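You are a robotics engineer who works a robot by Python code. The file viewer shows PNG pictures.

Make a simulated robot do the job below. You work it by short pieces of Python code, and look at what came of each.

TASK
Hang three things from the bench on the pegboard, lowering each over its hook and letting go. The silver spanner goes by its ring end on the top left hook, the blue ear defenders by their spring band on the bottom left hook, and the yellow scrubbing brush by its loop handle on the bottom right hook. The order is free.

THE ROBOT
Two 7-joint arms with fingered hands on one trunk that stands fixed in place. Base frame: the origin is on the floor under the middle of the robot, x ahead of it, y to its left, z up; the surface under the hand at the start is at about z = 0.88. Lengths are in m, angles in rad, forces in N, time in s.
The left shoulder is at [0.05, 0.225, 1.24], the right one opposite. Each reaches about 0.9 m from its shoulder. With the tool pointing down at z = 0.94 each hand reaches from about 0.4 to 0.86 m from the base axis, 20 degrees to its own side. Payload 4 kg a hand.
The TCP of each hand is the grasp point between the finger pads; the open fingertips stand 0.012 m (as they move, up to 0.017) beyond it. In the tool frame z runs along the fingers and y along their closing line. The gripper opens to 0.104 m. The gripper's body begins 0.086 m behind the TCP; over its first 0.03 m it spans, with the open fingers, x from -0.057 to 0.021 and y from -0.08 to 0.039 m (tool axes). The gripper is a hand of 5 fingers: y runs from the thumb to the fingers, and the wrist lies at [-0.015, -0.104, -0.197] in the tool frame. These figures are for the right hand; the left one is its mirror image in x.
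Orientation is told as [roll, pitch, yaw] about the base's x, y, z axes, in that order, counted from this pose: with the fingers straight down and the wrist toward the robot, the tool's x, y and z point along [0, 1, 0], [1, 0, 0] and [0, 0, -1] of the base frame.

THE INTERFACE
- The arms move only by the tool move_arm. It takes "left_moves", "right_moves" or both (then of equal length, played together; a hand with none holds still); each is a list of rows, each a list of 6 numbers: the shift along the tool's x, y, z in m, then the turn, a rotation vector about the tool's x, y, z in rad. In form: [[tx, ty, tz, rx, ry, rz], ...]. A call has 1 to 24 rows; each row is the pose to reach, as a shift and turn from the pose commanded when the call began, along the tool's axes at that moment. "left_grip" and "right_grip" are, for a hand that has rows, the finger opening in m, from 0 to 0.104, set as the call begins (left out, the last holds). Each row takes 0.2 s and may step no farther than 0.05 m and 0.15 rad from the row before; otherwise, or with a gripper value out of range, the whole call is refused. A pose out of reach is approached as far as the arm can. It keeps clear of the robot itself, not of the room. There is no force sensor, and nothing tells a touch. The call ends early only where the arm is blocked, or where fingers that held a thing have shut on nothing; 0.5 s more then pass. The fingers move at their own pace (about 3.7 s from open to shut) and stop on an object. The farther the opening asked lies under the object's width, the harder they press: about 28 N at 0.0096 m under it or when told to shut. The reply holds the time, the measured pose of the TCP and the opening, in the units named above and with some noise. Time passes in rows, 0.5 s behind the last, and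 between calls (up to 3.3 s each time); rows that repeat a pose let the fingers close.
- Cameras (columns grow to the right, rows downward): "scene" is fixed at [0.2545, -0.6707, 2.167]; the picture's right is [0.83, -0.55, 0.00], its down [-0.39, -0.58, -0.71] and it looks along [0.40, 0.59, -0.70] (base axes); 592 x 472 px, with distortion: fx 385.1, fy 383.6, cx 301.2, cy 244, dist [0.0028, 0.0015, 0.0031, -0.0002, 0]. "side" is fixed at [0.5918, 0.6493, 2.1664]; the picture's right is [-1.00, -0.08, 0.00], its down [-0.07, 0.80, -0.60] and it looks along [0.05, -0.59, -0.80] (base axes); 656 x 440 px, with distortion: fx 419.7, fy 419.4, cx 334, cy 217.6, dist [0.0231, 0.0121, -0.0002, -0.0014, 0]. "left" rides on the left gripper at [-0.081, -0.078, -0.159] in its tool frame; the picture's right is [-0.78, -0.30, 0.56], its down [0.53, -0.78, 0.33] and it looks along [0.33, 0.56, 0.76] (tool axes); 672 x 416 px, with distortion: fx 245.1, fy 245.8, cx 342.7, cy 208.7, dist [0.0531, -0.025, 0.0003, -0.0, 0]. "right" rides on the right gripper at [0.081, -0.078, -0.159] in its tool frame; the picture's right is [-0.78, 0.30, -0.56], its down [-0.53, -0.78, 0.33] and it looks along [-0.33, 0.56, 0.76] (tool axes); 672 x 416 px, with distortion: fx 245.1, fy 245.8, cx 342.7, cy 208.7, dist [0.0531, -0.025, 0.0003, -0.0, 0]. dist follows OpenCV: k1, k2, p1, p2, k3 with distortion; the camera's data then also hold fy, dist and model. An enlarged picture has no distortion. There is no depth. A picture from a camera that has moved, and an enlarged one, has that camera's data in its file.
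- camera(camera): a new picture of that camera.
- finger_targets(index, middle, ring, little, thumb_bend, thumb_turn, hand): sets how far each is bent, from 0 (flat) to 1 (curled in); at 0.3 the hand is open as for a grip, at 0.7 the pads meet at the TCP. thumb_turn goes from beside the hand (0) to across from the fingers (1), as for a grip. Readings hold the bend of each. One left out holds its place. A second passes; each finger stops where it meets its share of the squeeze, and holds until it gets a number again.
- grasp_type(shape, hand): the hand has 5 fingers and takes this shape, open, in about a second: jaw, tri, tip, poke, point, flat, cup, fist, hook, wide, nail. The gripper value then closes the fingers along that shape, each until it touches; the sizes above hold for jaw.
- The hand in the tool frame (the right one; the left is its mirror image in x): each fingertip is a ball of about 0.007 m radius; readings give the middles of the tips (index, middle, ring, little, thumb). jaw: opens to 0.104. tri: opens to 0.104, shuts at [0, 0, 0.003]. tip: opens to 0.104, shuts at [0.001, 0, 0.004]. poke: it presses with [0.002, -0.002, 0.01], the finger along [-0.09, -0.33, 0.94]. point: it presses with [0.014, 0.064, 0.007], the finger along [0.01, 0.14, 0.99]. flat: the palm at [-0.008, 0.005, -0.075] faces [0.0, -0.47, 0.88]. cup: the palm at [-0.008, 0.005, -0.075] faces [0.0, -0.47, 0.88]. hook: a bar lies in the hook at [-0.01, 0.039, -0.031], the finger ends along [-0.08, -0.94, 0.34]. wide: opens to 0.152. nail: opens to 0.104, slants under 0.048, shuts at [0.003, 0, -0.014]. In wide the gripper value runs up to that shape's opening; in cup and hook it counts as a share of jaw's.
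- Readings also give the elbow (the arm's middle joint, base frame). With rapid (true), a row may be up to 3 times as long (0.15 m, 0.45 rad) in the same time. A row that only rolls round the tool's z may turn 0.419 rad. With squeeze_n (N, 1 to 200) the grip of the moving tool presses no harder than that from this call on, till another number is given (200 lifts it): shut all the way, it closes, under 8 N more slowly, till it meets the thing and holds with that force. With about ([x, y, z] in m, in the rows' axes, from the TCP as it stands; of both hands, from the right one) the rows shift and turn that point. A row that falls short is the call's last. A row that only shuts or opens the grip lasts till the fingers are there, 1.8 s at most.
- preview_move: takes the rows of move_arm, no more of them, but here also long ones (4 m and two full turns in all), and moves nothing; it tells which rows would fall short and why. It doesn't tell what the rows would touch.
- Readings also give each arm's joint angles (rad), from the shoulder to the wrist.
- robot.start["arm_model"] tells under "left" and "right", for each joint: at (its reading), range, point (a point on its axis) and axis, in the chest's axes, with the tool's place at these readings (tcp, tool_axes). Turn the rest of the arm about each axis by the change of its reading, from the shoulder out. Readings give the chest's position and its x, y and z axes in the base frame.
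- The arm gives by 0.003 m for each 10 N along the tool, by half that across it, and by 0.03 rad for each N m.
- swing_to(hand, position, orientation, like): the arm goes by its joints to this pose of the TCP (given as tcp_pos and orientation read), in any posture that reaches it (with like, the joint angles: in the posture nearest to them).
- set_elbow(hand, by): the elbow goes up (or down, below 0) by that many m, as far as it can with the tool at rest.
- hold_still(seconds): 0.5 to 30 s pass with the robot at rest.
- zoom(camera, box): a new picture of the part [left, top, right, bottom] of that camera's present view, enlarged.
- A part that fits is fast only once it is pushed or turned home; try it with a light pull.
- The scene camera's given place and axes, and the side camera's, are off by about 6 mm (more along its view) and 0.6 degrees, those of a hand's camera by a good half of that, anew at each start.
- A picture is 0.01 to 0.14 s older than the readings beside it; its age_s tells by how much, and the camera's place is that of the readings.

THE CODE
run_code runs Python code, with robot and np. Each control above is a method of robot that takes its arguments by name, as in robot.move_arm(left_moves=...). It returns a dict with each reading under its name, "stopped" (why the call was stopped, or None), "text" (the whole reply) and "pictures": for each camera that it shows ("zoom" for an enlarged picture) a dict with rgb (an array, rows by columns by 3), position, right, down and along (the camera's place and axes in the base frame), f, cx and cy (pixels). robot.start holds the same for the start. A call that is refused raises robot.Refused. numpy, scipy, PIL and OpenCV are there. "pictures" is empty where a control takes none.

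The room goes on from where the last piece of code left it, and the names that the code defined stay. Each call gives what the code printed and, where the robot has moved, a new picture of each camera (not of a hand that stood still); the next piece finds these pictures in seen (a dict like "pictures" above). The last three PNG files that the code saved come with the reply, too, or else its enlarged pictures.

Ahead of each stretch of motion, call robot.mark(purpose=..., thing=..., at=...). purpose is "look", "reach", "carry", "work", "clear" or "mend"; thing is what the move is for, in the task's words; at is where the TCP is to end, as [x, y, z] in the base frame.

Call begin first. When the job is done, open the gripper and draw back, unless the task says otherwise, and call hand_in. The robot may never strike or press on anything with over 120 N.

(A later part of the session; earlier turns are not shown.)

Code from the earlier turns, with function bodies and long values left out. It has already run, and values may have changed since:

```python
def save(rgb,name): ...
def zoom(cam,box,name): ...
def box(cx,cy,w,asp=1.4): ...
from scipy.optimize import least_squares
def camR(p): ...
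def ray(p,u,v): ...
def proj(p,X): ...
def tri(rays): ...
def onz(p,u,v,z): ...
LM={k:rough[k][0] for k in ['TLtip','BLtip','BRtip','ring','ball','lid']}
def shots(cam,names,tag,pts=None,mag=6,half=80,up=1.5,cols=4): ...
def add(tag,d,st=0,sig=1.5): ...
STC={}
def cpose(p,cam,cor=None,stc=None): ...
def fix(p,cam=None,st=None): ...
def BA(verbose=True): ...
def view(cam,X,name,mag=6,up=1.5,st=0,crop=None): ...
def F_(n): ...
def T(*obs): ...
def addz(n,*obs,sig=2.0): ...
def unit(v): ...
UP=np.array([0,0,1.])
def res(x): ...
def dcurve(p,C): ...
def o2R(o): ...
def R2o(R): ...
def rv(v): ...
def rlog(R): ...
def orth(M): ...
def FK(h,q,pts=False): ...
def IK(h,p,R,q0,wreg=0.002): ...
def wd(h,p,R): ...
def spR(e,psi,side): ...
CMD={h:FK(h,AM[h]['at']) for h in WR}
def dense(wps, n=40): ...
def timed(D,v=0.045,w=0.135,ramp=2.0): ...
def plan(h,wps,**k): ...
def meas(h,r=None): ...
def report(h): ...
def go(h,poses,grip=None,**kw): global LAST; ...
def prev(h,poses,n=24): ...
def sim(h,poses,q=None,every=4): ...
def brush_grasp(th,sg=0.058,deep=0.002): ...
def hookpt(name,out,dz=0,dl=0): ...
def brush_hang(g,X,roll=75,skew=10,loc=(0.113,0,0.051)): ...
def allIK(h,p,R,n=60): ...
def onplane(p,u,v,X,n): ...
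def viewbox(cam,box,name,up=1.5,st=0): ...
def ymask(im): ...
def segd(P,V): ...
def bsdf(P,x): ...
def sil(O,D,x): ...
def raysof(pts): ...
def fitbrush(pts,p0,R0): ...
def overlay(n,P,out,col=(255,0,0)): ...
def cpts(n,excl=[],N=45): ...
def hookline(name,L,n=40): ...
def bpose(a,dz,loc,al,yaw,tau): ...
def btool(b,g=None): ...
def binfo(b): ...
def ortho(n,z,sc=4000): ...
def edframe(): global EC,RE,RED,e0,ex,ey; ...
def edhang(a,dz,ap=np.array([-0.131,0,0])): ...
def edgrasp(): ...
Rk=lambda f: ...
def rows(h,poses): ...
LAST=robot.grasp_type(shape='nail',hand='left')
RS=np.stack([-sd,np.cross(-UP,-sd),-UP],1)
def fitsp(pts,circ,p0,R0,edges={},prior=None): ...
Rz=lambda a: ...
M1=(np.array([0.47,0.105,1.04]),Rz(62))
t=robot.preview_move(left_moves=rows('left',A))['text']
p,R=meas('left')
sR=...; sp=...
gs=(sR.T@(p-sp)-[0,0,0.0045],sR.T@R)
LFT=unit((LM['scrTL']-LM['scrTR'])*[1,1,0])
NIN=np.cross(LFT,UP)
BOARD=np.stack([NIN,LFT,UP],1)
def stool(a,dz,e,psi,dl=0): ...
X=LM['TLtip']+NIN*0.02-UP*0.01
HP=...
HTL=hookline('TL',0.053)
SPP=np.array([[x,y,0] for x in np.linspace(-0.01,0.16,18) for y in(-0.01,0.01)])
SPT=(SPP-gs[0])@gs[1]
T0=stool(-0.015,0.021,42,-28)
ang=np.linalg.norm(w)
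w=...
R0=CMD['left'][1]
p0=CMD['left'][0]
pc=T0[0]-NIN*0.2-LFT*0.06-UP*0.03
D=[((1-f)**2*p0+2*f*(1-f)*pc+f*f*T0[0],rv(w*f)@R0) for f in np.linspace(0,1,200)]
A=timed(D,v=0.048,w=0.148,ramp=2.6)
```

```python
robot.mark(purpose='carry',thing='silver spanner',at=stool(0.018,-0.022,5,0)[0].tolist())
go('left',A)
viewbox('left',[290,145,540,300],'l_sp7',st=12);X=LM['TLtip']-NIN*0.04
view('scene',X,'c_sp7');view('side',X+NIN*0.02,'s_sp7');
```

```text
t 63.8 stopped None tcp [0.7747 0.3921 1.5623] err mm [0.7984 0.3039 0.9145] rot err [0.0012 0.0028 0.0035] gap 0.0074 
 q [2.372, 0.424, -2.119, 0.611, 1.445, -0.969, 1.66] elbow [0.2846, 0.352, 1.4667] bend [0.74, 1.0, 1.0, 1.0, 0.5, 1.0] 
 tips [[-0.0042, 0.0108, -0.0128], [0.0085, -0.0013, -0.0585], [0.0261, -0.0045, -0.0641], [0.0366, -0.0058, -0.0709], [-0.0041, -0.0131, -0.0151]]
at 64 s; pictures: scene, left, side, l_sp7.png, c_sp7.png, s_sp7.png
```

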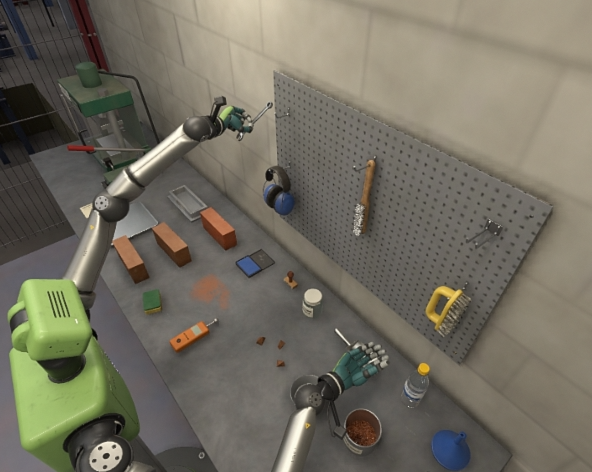

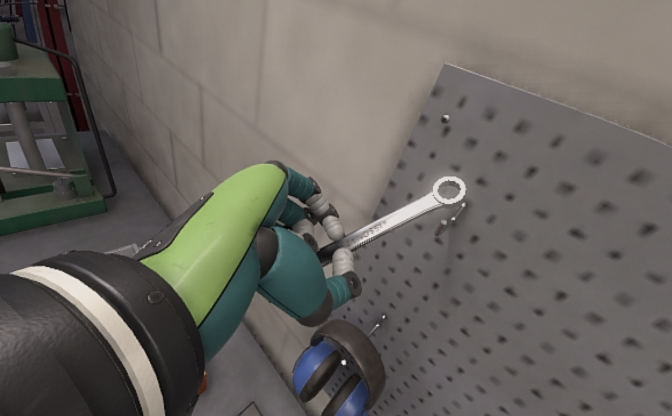

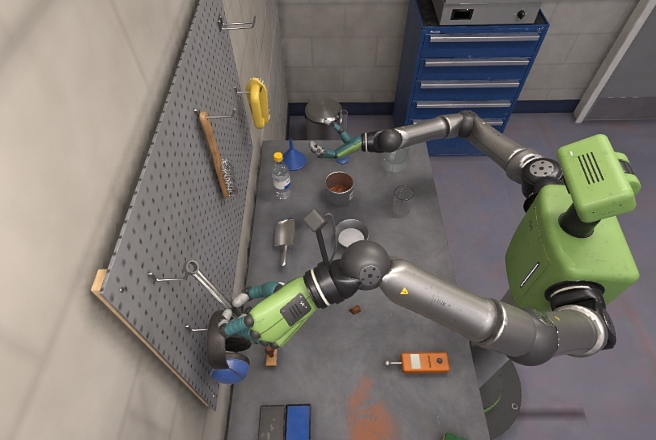

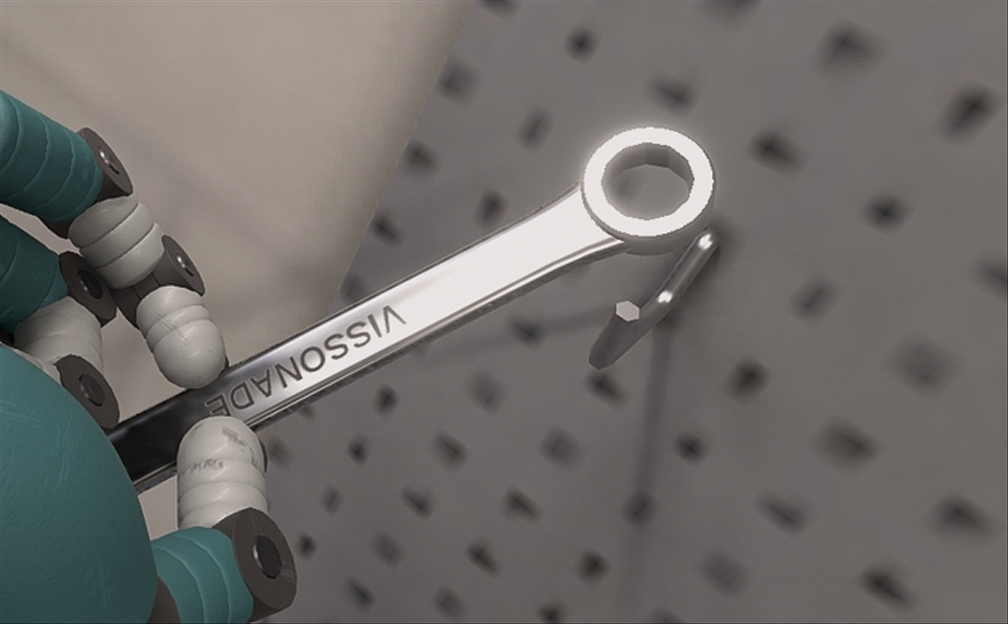

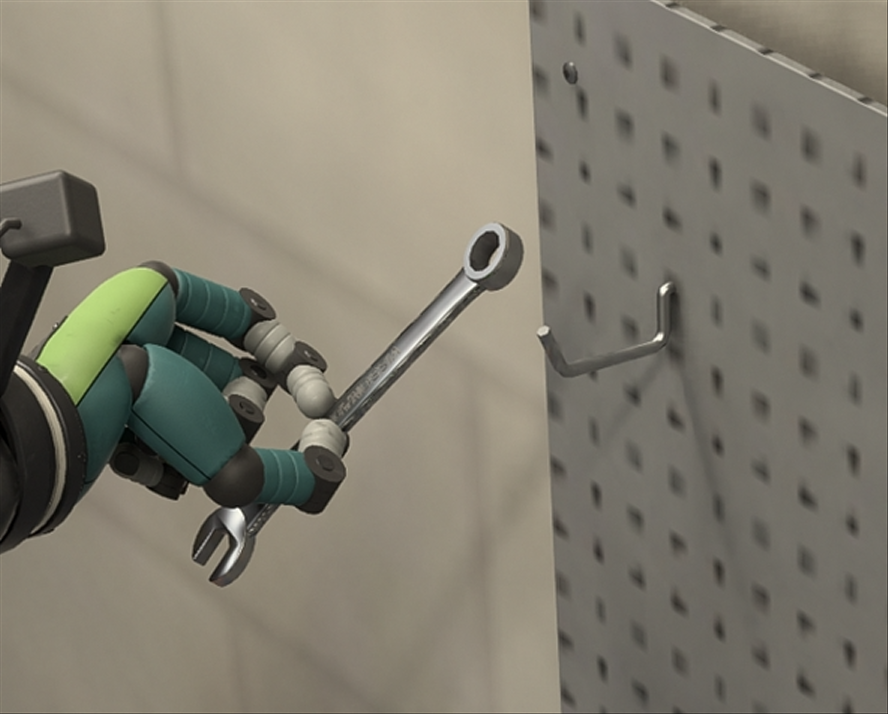

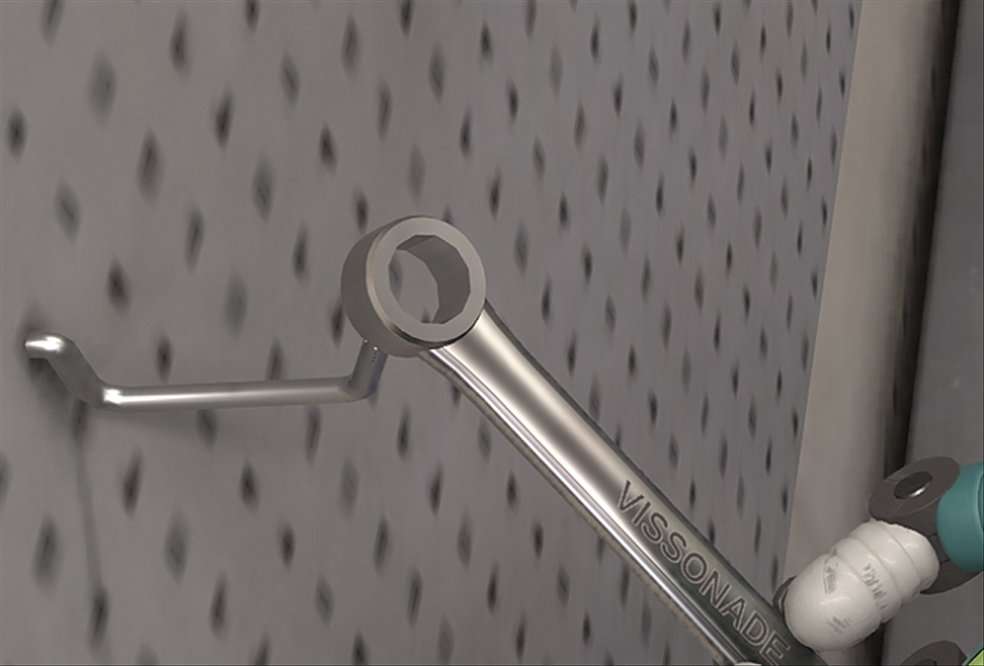

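```python
addz('TLtip',('l_sp7',627,310),('c_sp7',543,331),sig=1); addz('TLtip',('s_TL',656,388),('c_TL',279,374),sig=2)
addz('ring7',('l_sp7',647.5,181.5),('c_sp7',484,251),('s_sp7',429,280),sig=1)
BA(False); print(STC[('left',12)],LM['TLtip'])
p,R=meas('left'); Rs=R@gs[1].T
sp,sR=fitsp({'l_sp7':dict(ring=(647.5,181.5),Vapex=(384,307),Vout=(407,322)),'c_sp7':dict(ring=(484,251),jawA=(212,582,3),jawB=(194,559,3)),'s_sp7':dict(ring=(429,280),Vapex=(618,509),Vout=(626,481))},
 {'l_sp7':{0.0102:[(650,127),(713,180),(646,236),(583,183)]},'s_sp7':{0.0074:[(413,237),(434,234),(453,247),(467,267),(471,291),(463,312),(446,323),(425,324),(404,313),(390,292),(388,270),(396,248)]},'c_sp7':{0.0102:[(496,223),(506,238),(473,279),(463,262),(470,240),(498,263)]}},LM['ring7'],Rs)
print('in tool',R.T@(sp-p),np.degrees(rlog(R.T@sR))); print('tips in spanner',(p+np.array(LAST['left_fingertips'])[[0,4]]@R.T-sp)@sR)
print('axis',-BOARD.T@sR[:,2],'mid',BOARD.T@(sp+sR[:,2]*0.0045-LM['TLtip']))
# far rim of the ring
def f(x):
    c=sp+sR@x; return [(np.linalg.norm(onplane(F_(n),u,v,c,sR[:,2])-c)-r)/0.0002 for n,u,v,r in[('s_sp7',341,292,.0102),('s_sp7',358,337,.0102),('s_sp7',402,357,.0102),('s_sp7',437,283,.0073),('s_sp7',421,259,.0073),('s_sp7',440,303,.0073),('l_sp7',646,165,.0074),('l_sp7',670,169,.0074),('l_sp7',686,181,.0074),('l_sp7',650,255,.0102),('c_sp7',523,247,.0102),('c_sp7',512,277,.0102),('c_sp7',492,291,.0102)]]
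s=least_squares(f,[0,0,0.009],x_scale=0.001); print('far rim centre',s.x,s.fun.round(1))
```

```text
rms 0.5879276467903238 worst [('lthumb6', 'scene', 0, np.float64(1.8)), ('jawB', 'left', 0, np.float64(1.6)), ('ring', 'left', 9, np.float64(1.4)), ('cap', 'right', 0, np.float64(1.3))]
[ 0.0003 -0.0002 -0.0002  0.      0.0008 -0.0003] [0.8368 0.356  1.6019]
rms 0.61 sd [0.0001 0.0001 0.0001 0.0057 0.0052 0.0066]
in tool [-0.0885  0.0008  0.0038] [-5.2278 11.4792 -0.6853]
tips in spanner [[ 0.0857  0.0117  0.0015]
 [ 0.0868 -0.0119 -0.0029]]
axis [-0.7446  0.0922  0.6611] mid [-0.0146  0.0072  0.0285]
far rim centre [0.0001 0.0002 0.0086] [ 0.4  2.2  0.1  0.   1.2  0.  -2.  -0.3  1.2  1.6  1.4 -2.8  0.7]
at 64 s; pictures: none, as the robot has not moved
```

```python
HV=np.array([[0,0,0],[0.0066,0,-0.0150],[0.0100,0,-0.0179],[0.052,0,-0.0207]]); HL=np.vstack([np.linspace(HV[0],HV[1],50),np.linspace(HV[1],HV[2],15),np.linspace(HV[2],HV[3],100)])
def rclear(c,ax):
    d=HL-c; z=d@ax; r=np.linalg.norm(d-z[:,None]*ax,axis=1); a=np.abs(r-0.00865)-0.00155; b=np.abs(z)-0.0043
    return (np.hypot(np.maximum(a,0),np.maximum(b,0))+np.minimum(np.maximum(a,b),0)).min()-0.0024
ax=-BOARD.T@sR[:,2]
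for c in [(-0.0052,0,0.0085),(-0.003,0,0.0055),(-0.0012,0,0.0025),(0,0,0),(0.002,0,-0.0046),(0.004,0,-0.009),(0.006,0,-0.013),(0.008,0,-0.0155)]: print(c,round(rclear(np.array(c),ax),4))
cm=BOARD.T@(sp+sR[:,2]*0.0043-LM['TLtip']); p,R=CMD['left']
tgt=np.array([-0.0052,0.0005,0.0085])
A=plan('left',[(p+BOARD@(tgt-cm),R)],v=0.006,ramp=2.5); print(len(A))
go('left',A)
viewbox('left',[380,150,510,230],'l_sp8',st=13);X=LM['TLtip']
view('scene',X,'c_sp8',crop=200,up=4);view('side',X,'s_sp8',crop=300,up=3);
```

```text
(-0.0052, 0, 0.0085) 0.0042
(-0.003, 0, 0.0055) 0.0027
(-0.0012, 0, 0.0025) 0.0023
(0, 0, 0) 0.0022
(0.002, 0, -0.0046) 0.0022
(0.004, 0, -0.009) 0.0022
(0.006, 0, -0.013) 0.0024
(0.008, 0, -0.0155) 0.0028
6
t 65.2 stopped None tcp [0.7847 0.3872 1.5416] err mm [0.6243 1.1005 0.3045] rot err [0.0012 0.0028 0.0035] gap 0.0074 
 q [2.353, 0.44, -2.129, 0.667, 1.407, -0.949, 1.728] elbow [0.2867, 0.3583, 1.4625] bend [0.74, 1.0, 1.0, 1.0, 0.5, 1.0] 
 tips [[-0.0042, 0.0108, -0.0128], [0.0085, -0.0013, -0.0585], [0.0261, -0.0045, -0.0641], [0.0366, -0.0058, -0.0709], [-0.0041, -0.0131, -0.0151]]
at 65 s; pictures: scene, left, side, l_sp8.png, c_sp8.png, s_sp8.png
```

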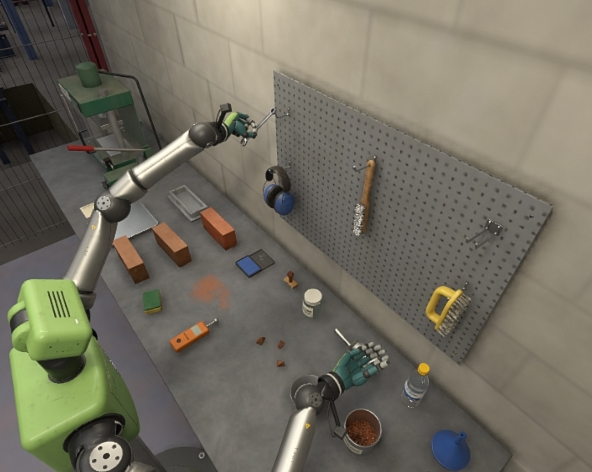

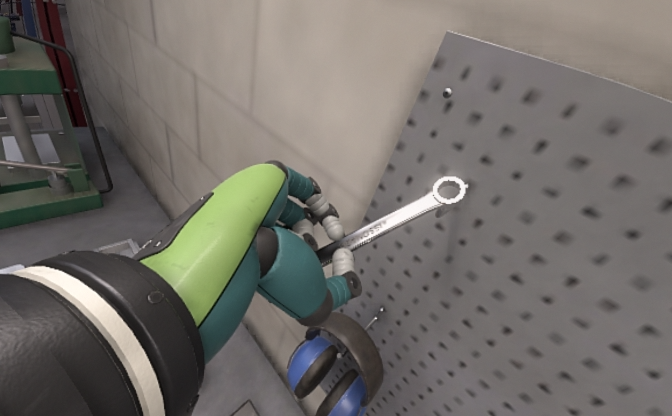

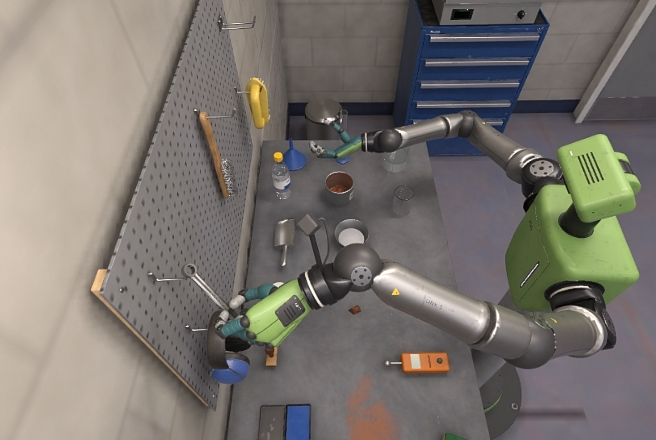

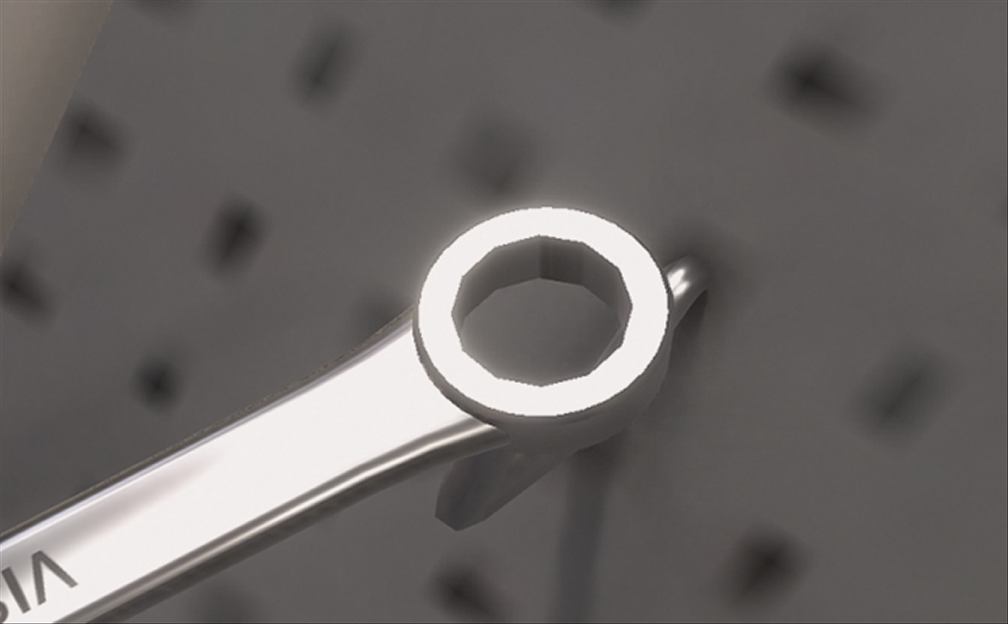

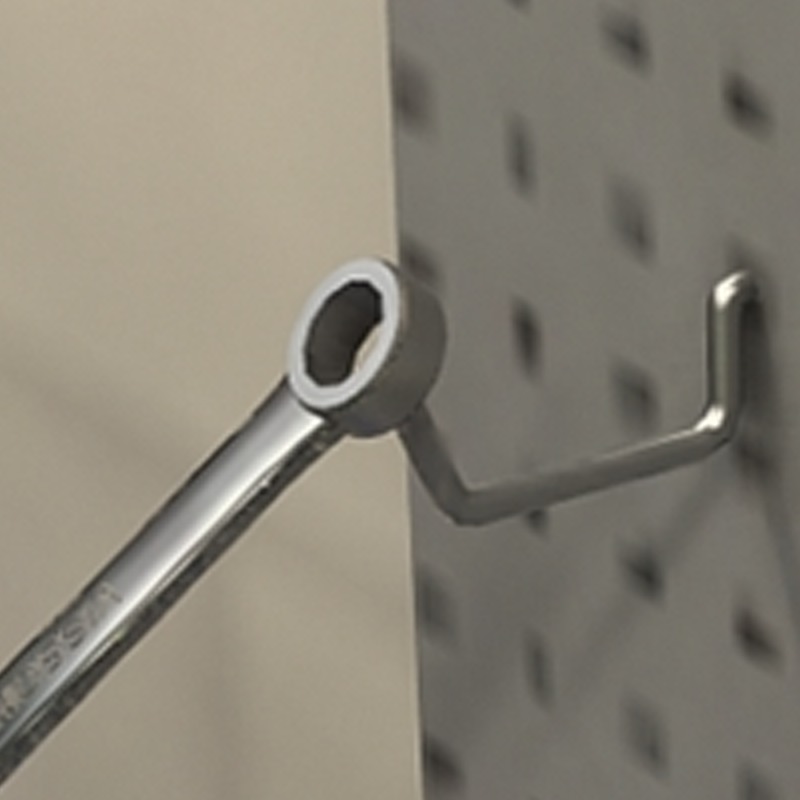

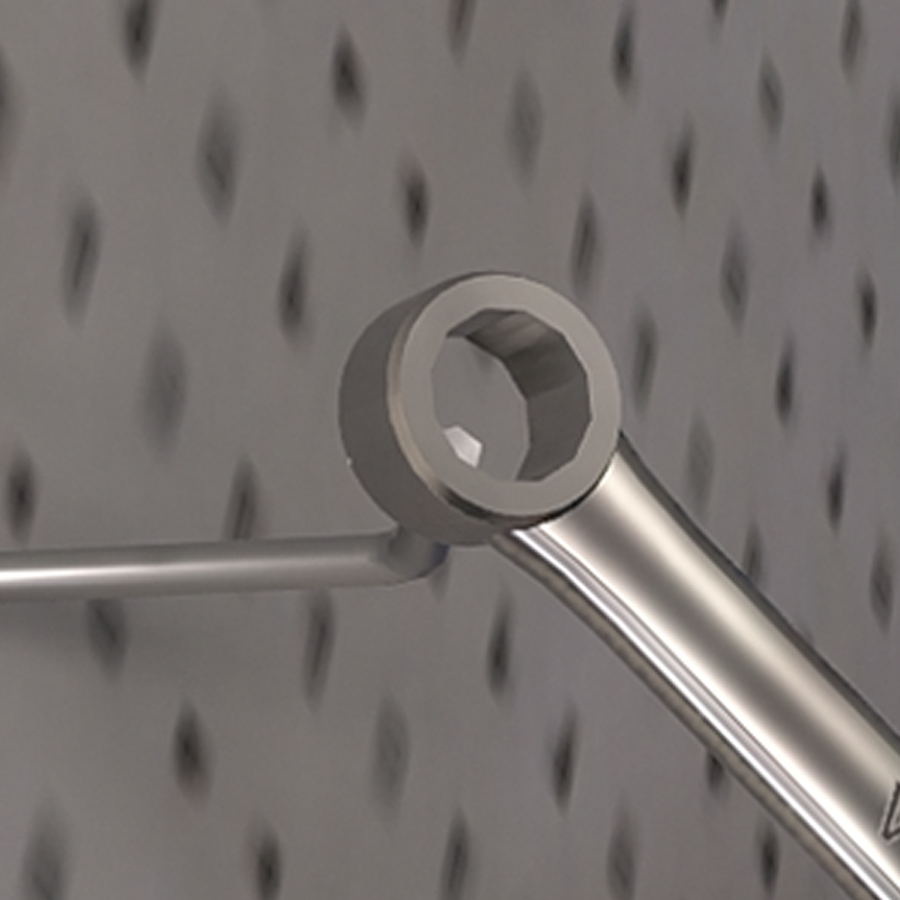

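```python
X,e=T(('l_sp8',542,311),('c_sp8',343,332),('s_sp8',511,395)); cm=BOARD.T@(X+sR[:,2]*0.0043-LM['TLtip']); print(cm,e,BOARD.T@(T(('c_sp8',343,332),('s_sp8',511,395))[0]-X))
p,R=CMD['left']; gs=(sR.T@(p-(LM['TLtip']+BOARD@cm)),sR.T@R)
Rend=spR(3,0,-1); wv=rlog(Rend@sR.T)
def sp_at(a,dz,f):
    Rs=rv(wv*f)@sR; return LM['TLtip']+NIN*a+UP*dz+Rs@gs[0],Rs@gs[1]
K=[(-0.0038,0.0068,0),(-0.002,0.004,0),(-0.0003,0.0006,0),(0.0014,-0.0032,0),(0.0032,-0.0072,0),(0.005,-0.011,0.02),(0.0068,-0.0139,0.08),(0.0086,-0.0158,0.18),(0.0104,-0.017,0.31),(0.0120,-0.0177,0.43),(0.013,-0.018,0.5)]
print([round(float(rclear(np.array([a,0,dz]),-BOARD.T@(rv(wv*f)@sR)[:,2])),4) for a,dz,f in K])
A=[sp_at(*k) for k in K]
t=robot.preview_move(left_moves=rows('left',A))['text']; print(t)
if 'every row' in t and np.linalg.norm(cm-tgt)<0.002:
    go('left',A)
    viewbox('left',[290,145,540,300],'l_sp9',st=14);X=LM['TLtip']
    view('scene',X-UP*0.06-NIN*0.02,'c_sp9');view('side',X,'s_sp9',crop=300,up=3);
```

```text
[-0.005   0.0007  0.0088] [0.0003 0.0002 0.0001] [-0.      0.0002  0.0001]
[0.003, 0.0024, 0.0022, 0.0022, 0.0022, 0.0022, 0.0024, 0.0028, 0.003, 0.003, 0.003]
every row is in reach
left fingertips at the last pose, as now bent (base frame): [[0.815, 0.383, 1.507], [0.767, 0.377, 1.501], [0.757, 0.379, 1.486], [0.749, 0.38, 1.476], [0.81, 0.359, 1.504]]
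t 68.2 stopped None tcp [0.8261 0.3711 1.4994] err mm [0.3417 0.1291 0.4589] rot err [ 0.0042 -0.0044 -0.0034] gap 0.0074 
 q [2.217, 0.503, -2.07, 0.899, 0.815, -0.878, 2.548] elbow [0.3061, 0.3787, 1.4223] bend [0.74, 1.0, 1.0, 1.0, 0.5, 1.0] 
 tips [[-0.0034, 0.0101, -0.0129], [0.0085, -0.0013, -0.0585], [0.0261, -0.0045, -0.0641], [0.0366, -0.0058, -0.0709], [-0.003, -0.0124, -0.015]]
at 68 s; pictures: scene, left, side, l_sp9.png, c_sp9.png, s_sp9.png
```

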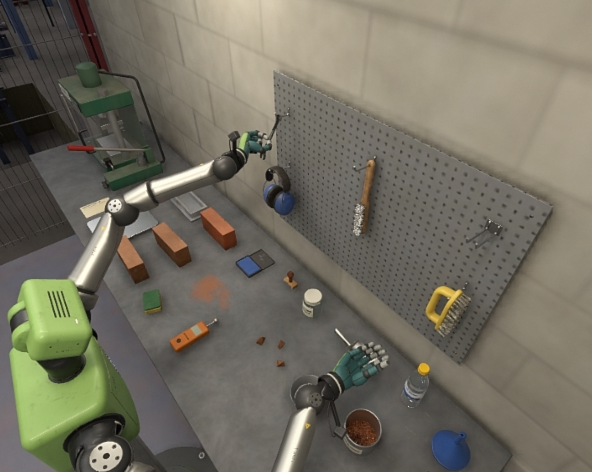

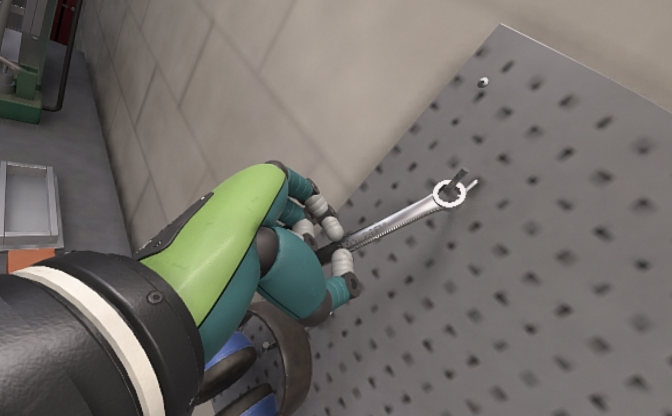

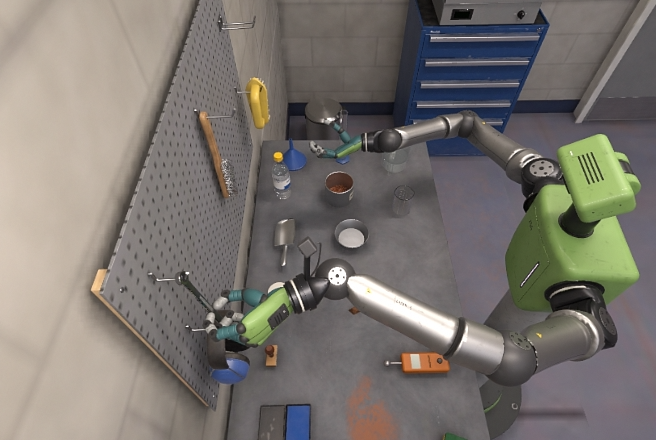

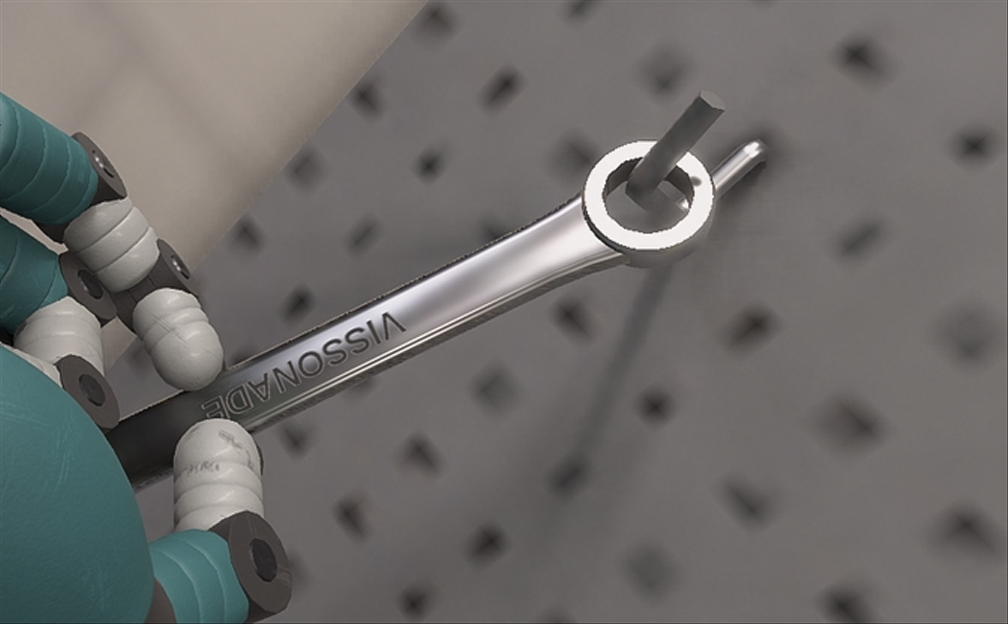

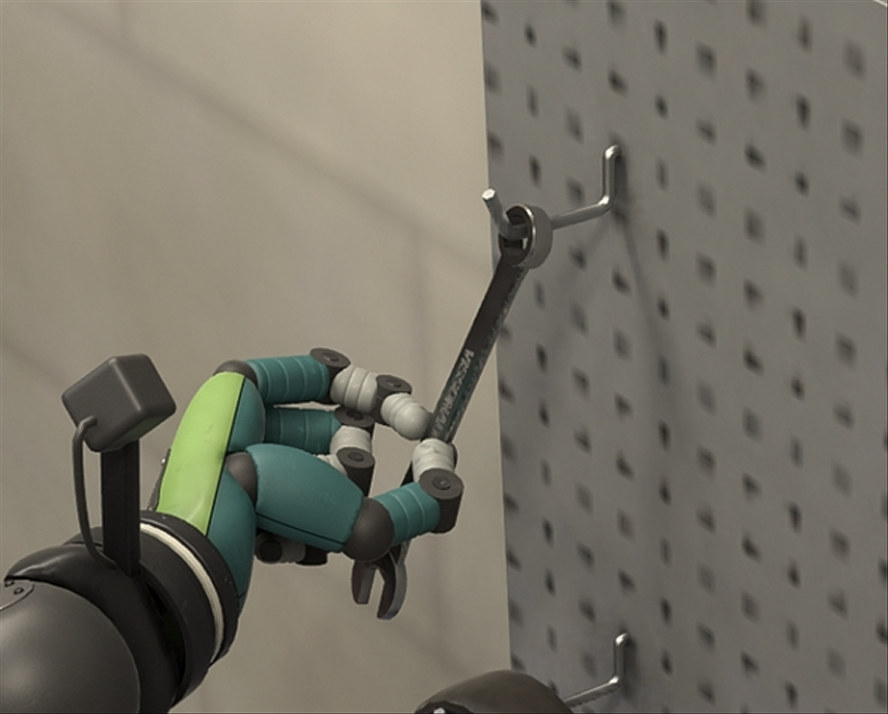

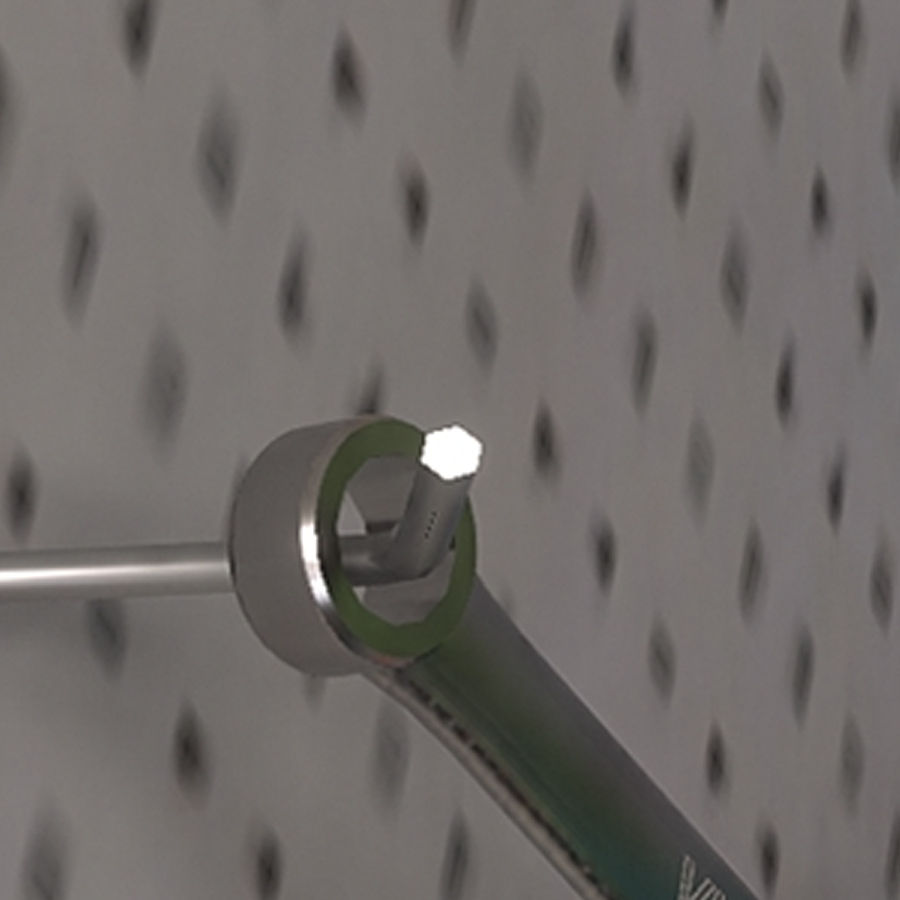

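```python
p,R=CMD['left']; Rs=R@gs[1].T
addz('TLtip',('l_sp9',712,100),sig=1); addz('ring9',('l_sp9',649,195),('s_sp9',397,540),sig=1.5); addz('ring9',('c_sp9',516,234),sig=2); BA(False)
sp,sR=fitsp({'l_sp9':dict(ring=(649,195),Vapex=(384,313),Vout=(407,330)),'c_sp9':dict(ring=(516,234),jawA=(381,616,4),jawB=(357,602,4)),'s_sp9':dict(ring=(397,540))},
 {'l_sp9':{0.0102:[(650,140),(714,193),(648,250),(584,196)]},'s_sp9':{0.0102:[(385,420),(318,520),(400,658),(476,555),(336,450),(345,622),(455,630)]}},LM['ring9'],Rs)
cm=BOARD.T@(sp+sR[:,2]*0.0043-LM['TLtip']); print(cm,'axis',-BOARD.T@sR[:,2],'shank',BOARD.T@sR[:,0])
gs=(sR.T@(p-(LM['TLtip']+BOARD@cm)),sR.T@R); Rend=spR(3,-1,-1); wv=rlog(Rend@sR.T)
K=[(0.0142,-0.0183,0.08),(0.016,-0.0186,0.24),(0.018,-0.019,0.44),(0.020,-0.0196,0.64),(0.0215,-0.0205,0.82),(0.0223,-0.0218,0.94),(0.0225,-0.0232,1)]
print([round(float(rclear(np.array([a,0,dz]),-BOARD.T@(rv(wv*f)@sR)[:,2])),4) for a,dz,f in K])
A=[sp_at(*k) for k in K]; sim('left',A,every=2)
box_=np.array([[x,y,z] for x in(-0.024,0.058) for y in(-0.068,0.065) for z in(-0.129,0.0)]); print('lowest',min((a[0]+box_@a[1].T)[:,2].min() for a in A))
B=timed(dense([A[-1],(A[-1][0]-NIN*0.14+UP*0.01,A[-1][1])]),v=0.03)
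print(robot.preview_move(left_moves=rows('left',A+B))['text']); sim('left',A+B,every=3)
```

```text
rms 0.5886480768871832 worst [('lthumb6', 'scene', 0, np.float64(1.8)), ('jawB', 'left', 0, np.float64(1.6)), ('ring', 'left', 9, np.float64(1.4)), ('cap', 'right', 0, np.float64(1.4))]
rms 0.5 sd [0.0001 0.0001 0.0001 0.0066 0.0072 0.0157]
[ 0.0139 -0.0019 -0.0194] axis [-0.9289  0.0258  0.3694] shank [-0.3547  0.2242 -0.9077]
[0.0031, 0.0032, 0.0033, 0.0032, 0.0027, 0.0016, 0.0002]
0 [ 2.21  0.5  -2.07  0.9   0.79 -0.88  2.6 ] e 0.0 wd 0.63 elbow [0.31 0.38 1.42]
2 [ 2.15  0.46 -2.07  0.86  0.65 -0.87  2.83] e 0.0 wd 0.635 elbow [0.32 0.37 1.41]
4 [ 2.05  0.42 -1.95  0.78  0.45 -0.89  3.  ] e 0.0 wd 0.644 elbow [0.34 0.35 1.38]
6 [ 1.93  0.41 -1.7   0.73  0.24 -0.91  3.  ] e 0.0 wd 0.65 elbow [0.36 0.35 1.35]
lowest 1.4117389275121097
every row is in reach
left fingertips at the last pose, as now bent (base frame): [[0.711, 0.355, 1.501], [0.668, 0.345, 1.482], [0.664, 0.344, 1.464], [0.659, 0.342, 1.452], [0.708, 0.332, 1.501]]
0 [ 2.21  0.5  -2.07  0.9   0.79 -0.88  2.6 ] e 0.0 wd 0.63 elbow [0.31 0.38 1.42]
3 [ 2.12  0.44 -2.07  0.82  0.58 -0.87  2.94] e 0.0 wd 0.639 elbow [0.33 0.36 1.4 ]
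6 [ 1.93  0.41 -1.7   0.73  0.24 -0.91  3.  ] e 0.0 wd 0.65 elbow [0.36 0.35 1.35]
9 [ 1.98  0.6  -1.67  1.12  0.23 -1.12  3.  ] e 0.0 wd 0.597 elbow [0.33 0.41 1.36]
12 [ 2.04  0.76 -1.66  1.47  0.25 -1.32  2.99] e 0.0 wd 0.532 elbow [0.29 0.45 1.36]
13 [ 2.05  0.78 -1.66  1.51  0.25 -1.34  2.98] e 0.0 wd 0.523 elbow [0.29 0.46 1.36]
at 68 s; pictures: scene, side
```

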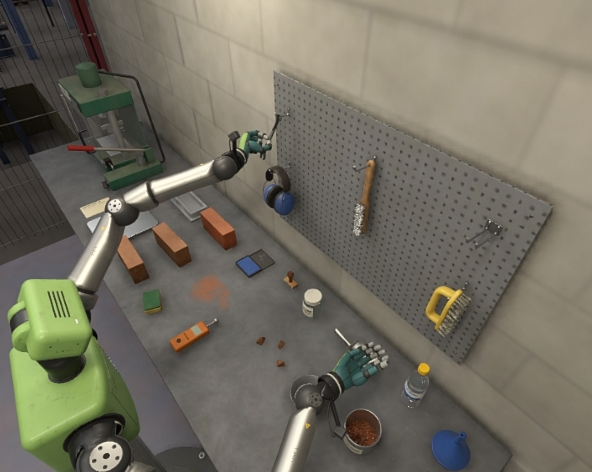

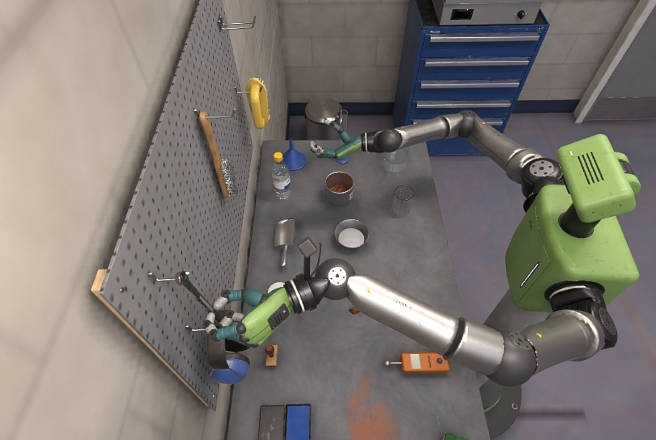

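```python
robot.mark(purpose='carry',thing='silver spanner',at=A[-1][0].tolist())
go('left',A)
viewbox('left',[290,145,540,300],'l_sp10',st=15);X=LM['TLtip']
view('scene',X-UP*0.10,'c_sp10');view('side',X+NIN*0.01-UP*0.04,'s_sp10');
```

```text
t 69.9 stopped None tcp [0.864  0.358  1.4914] err mm [ 0.8064 -0.5037  1.2344] rot err [-0.001  -0.0008 -0.    ] gap 0.0074 
 q [1.943, 0.405, -1.726, 0.719, 0.258, -0.908, 3.014] elbow [0.3586, 0.3483, 1.3564] bend [0.74, 1.0, 1.0, 1.0, 0.5, 1.0] 
 tips [[-0.0028, 0.01, -0.0135], [0.0085, -0.0013, -0.0585], [0.0261, -0.0045, -0.0641], [0.0366, -0.0058, -0.0709], [-0.003, -0.0124, -0.015]]
at 70 s; pictures: scene, left, side, l_sp10.png, c_sp10.png, s_sp10.png
```

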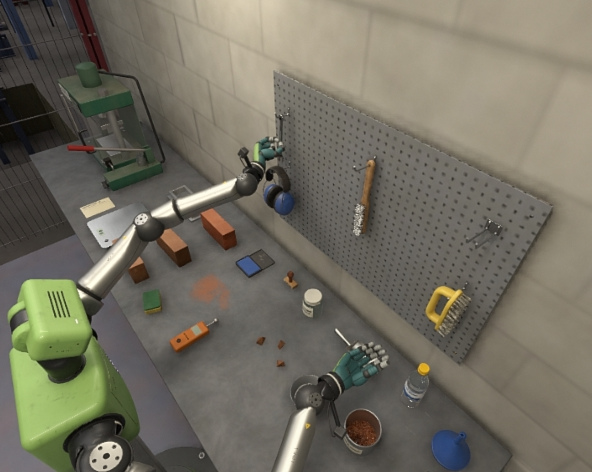

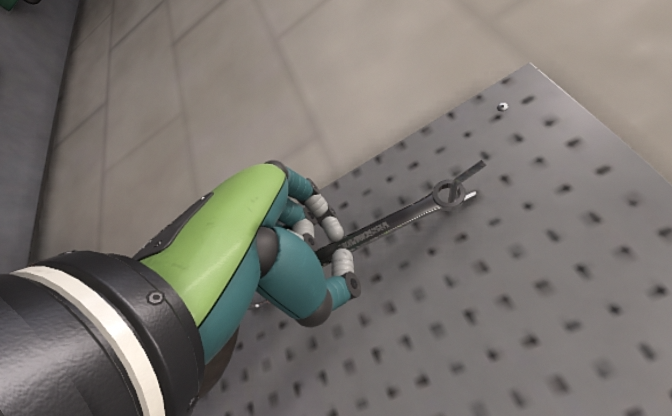

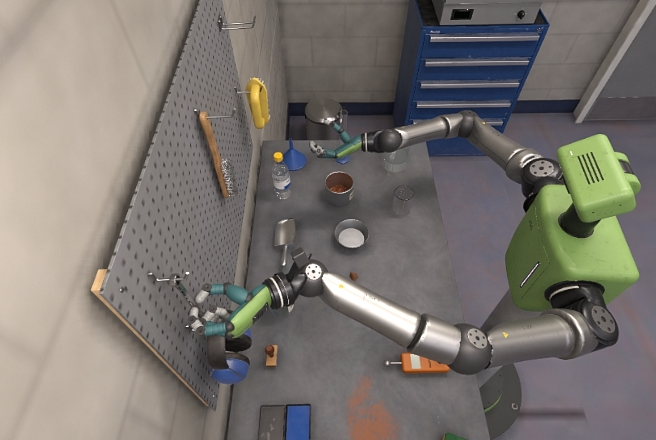

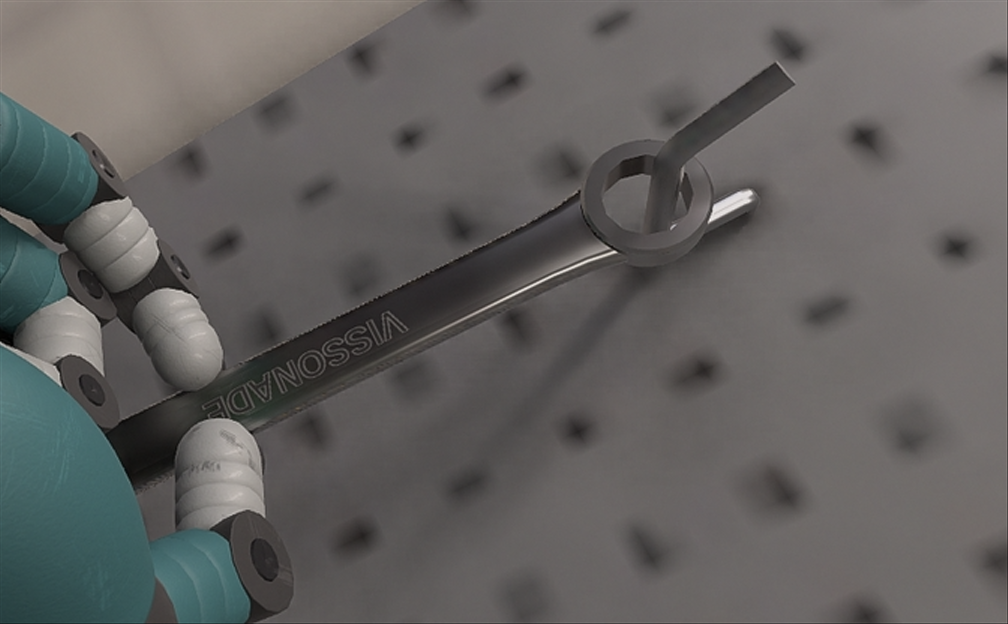

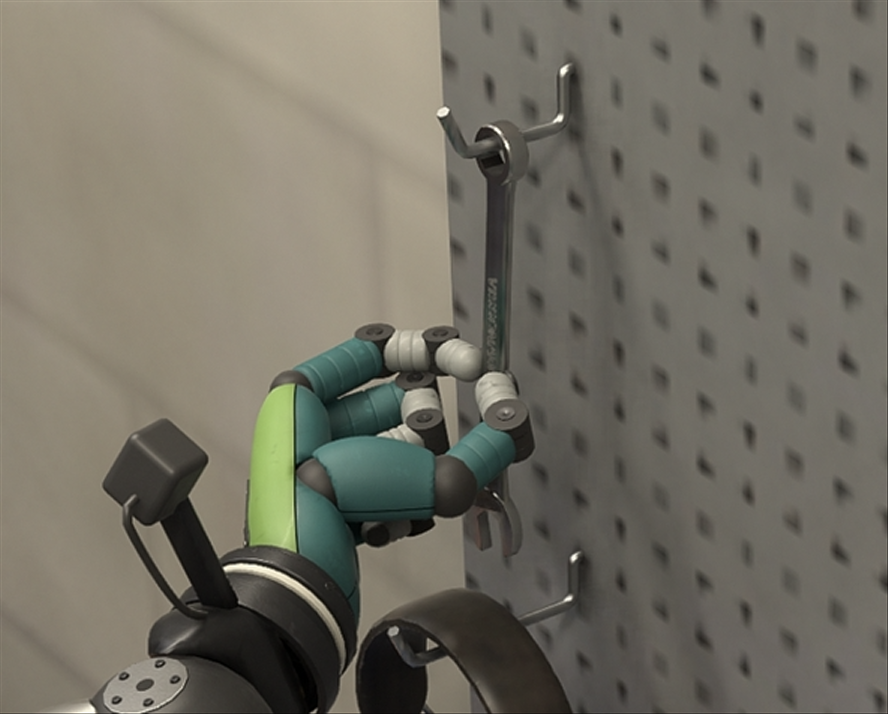

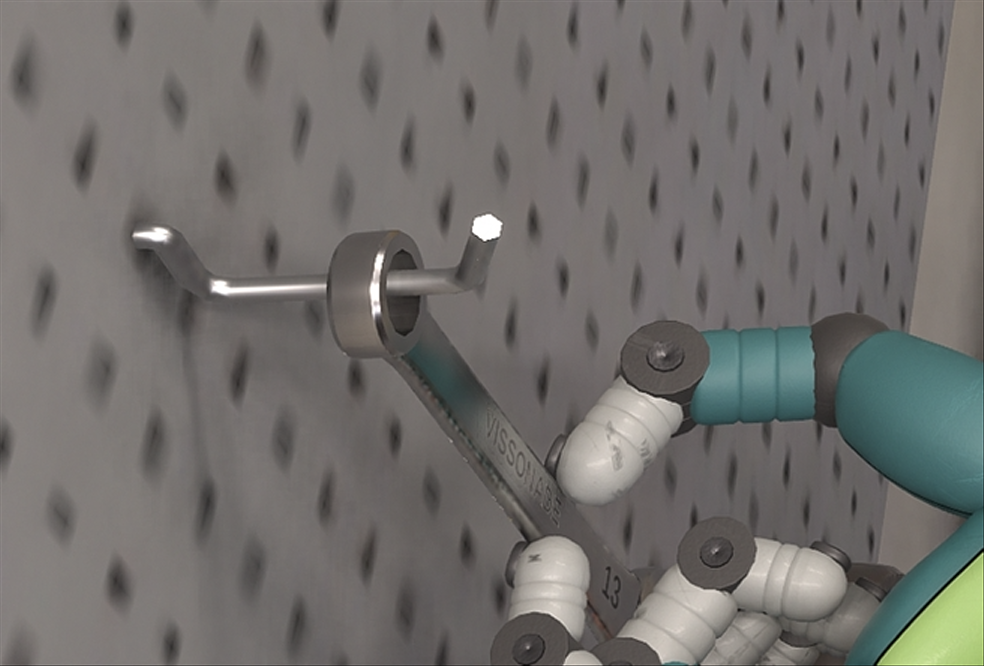

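```python
p,R=CMD['left']; END=(p-NIN*0.15+UP*0.01,R)
robot.mark(purpose='clear',thing='silver spanner',at=END[0].tolist())
go('left',[(p,R)],grip=0.03)
if LAST['left_finger_gap']>0.024:
    go('left',plan('left',[END],v=0.025,ramp=3),grip=0.08)
view('scene',LM['TLtip']-UP*0.19,'c_fin',mag=3.5);view('side',LM['TLtip']+NIN*0.01-UP*0.12,'s_fin',mag=3);view('scene',LM['BRtip']+NIN*0.015-UP*0.05,'c_fin2',mag=4.5);
```

```text
t 71.4 stopped None tcp [0.864  0.3582 1.4912] err mm [ 0.8064 -0.3037  1.0344] rot err [-0.001  -0.0008 -0.    ] gap 0.0288 
 q [1.943, 0.405, -1.728, 0.721, 0.258, -0.908, 3.016] elbow [0.3586, 0.3483, 1.3564] bend [0.7, 0.93, 0.96, 0.96, 0.5, 1.0] 
 tips [[-0.0022, 0.0219, -0.0141], [0.009, -0.0039, -0.0486], [0.0257, -0.0063, -0.0564], [0.0368, -0.0077, -0.0622], [-0.0017, -0.0235, -0.015]]
t 73.5 stopped None tcp [0.7138 0.3427 1.5017] err mm [-0.1438 -0.8204  1.5344] rot err [-0.001  -0.0008 -0.    ] gap 0.0788 
 q [1.759, 0.764, -1.216, 1.553, 0.08, -1.403, 2.761] elbow [0.3091, 0.4542, 1.298] bend [0.39, 0.93, 0.95, 0.96, 0.4, 0.99] 
 tips [[-0.0004, 0.0466, 0.0042], [0.0088, -0.0042, -0.0463], [0.0254, -0.0072, -0.0549], [0.0368, -0.0077, -0.0622], [-0.0005, -0.0475, 0.0028]]
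at 74 s; pictures: scene, left, side, c_fin.png, s_fin.png, c_fin2.png
```

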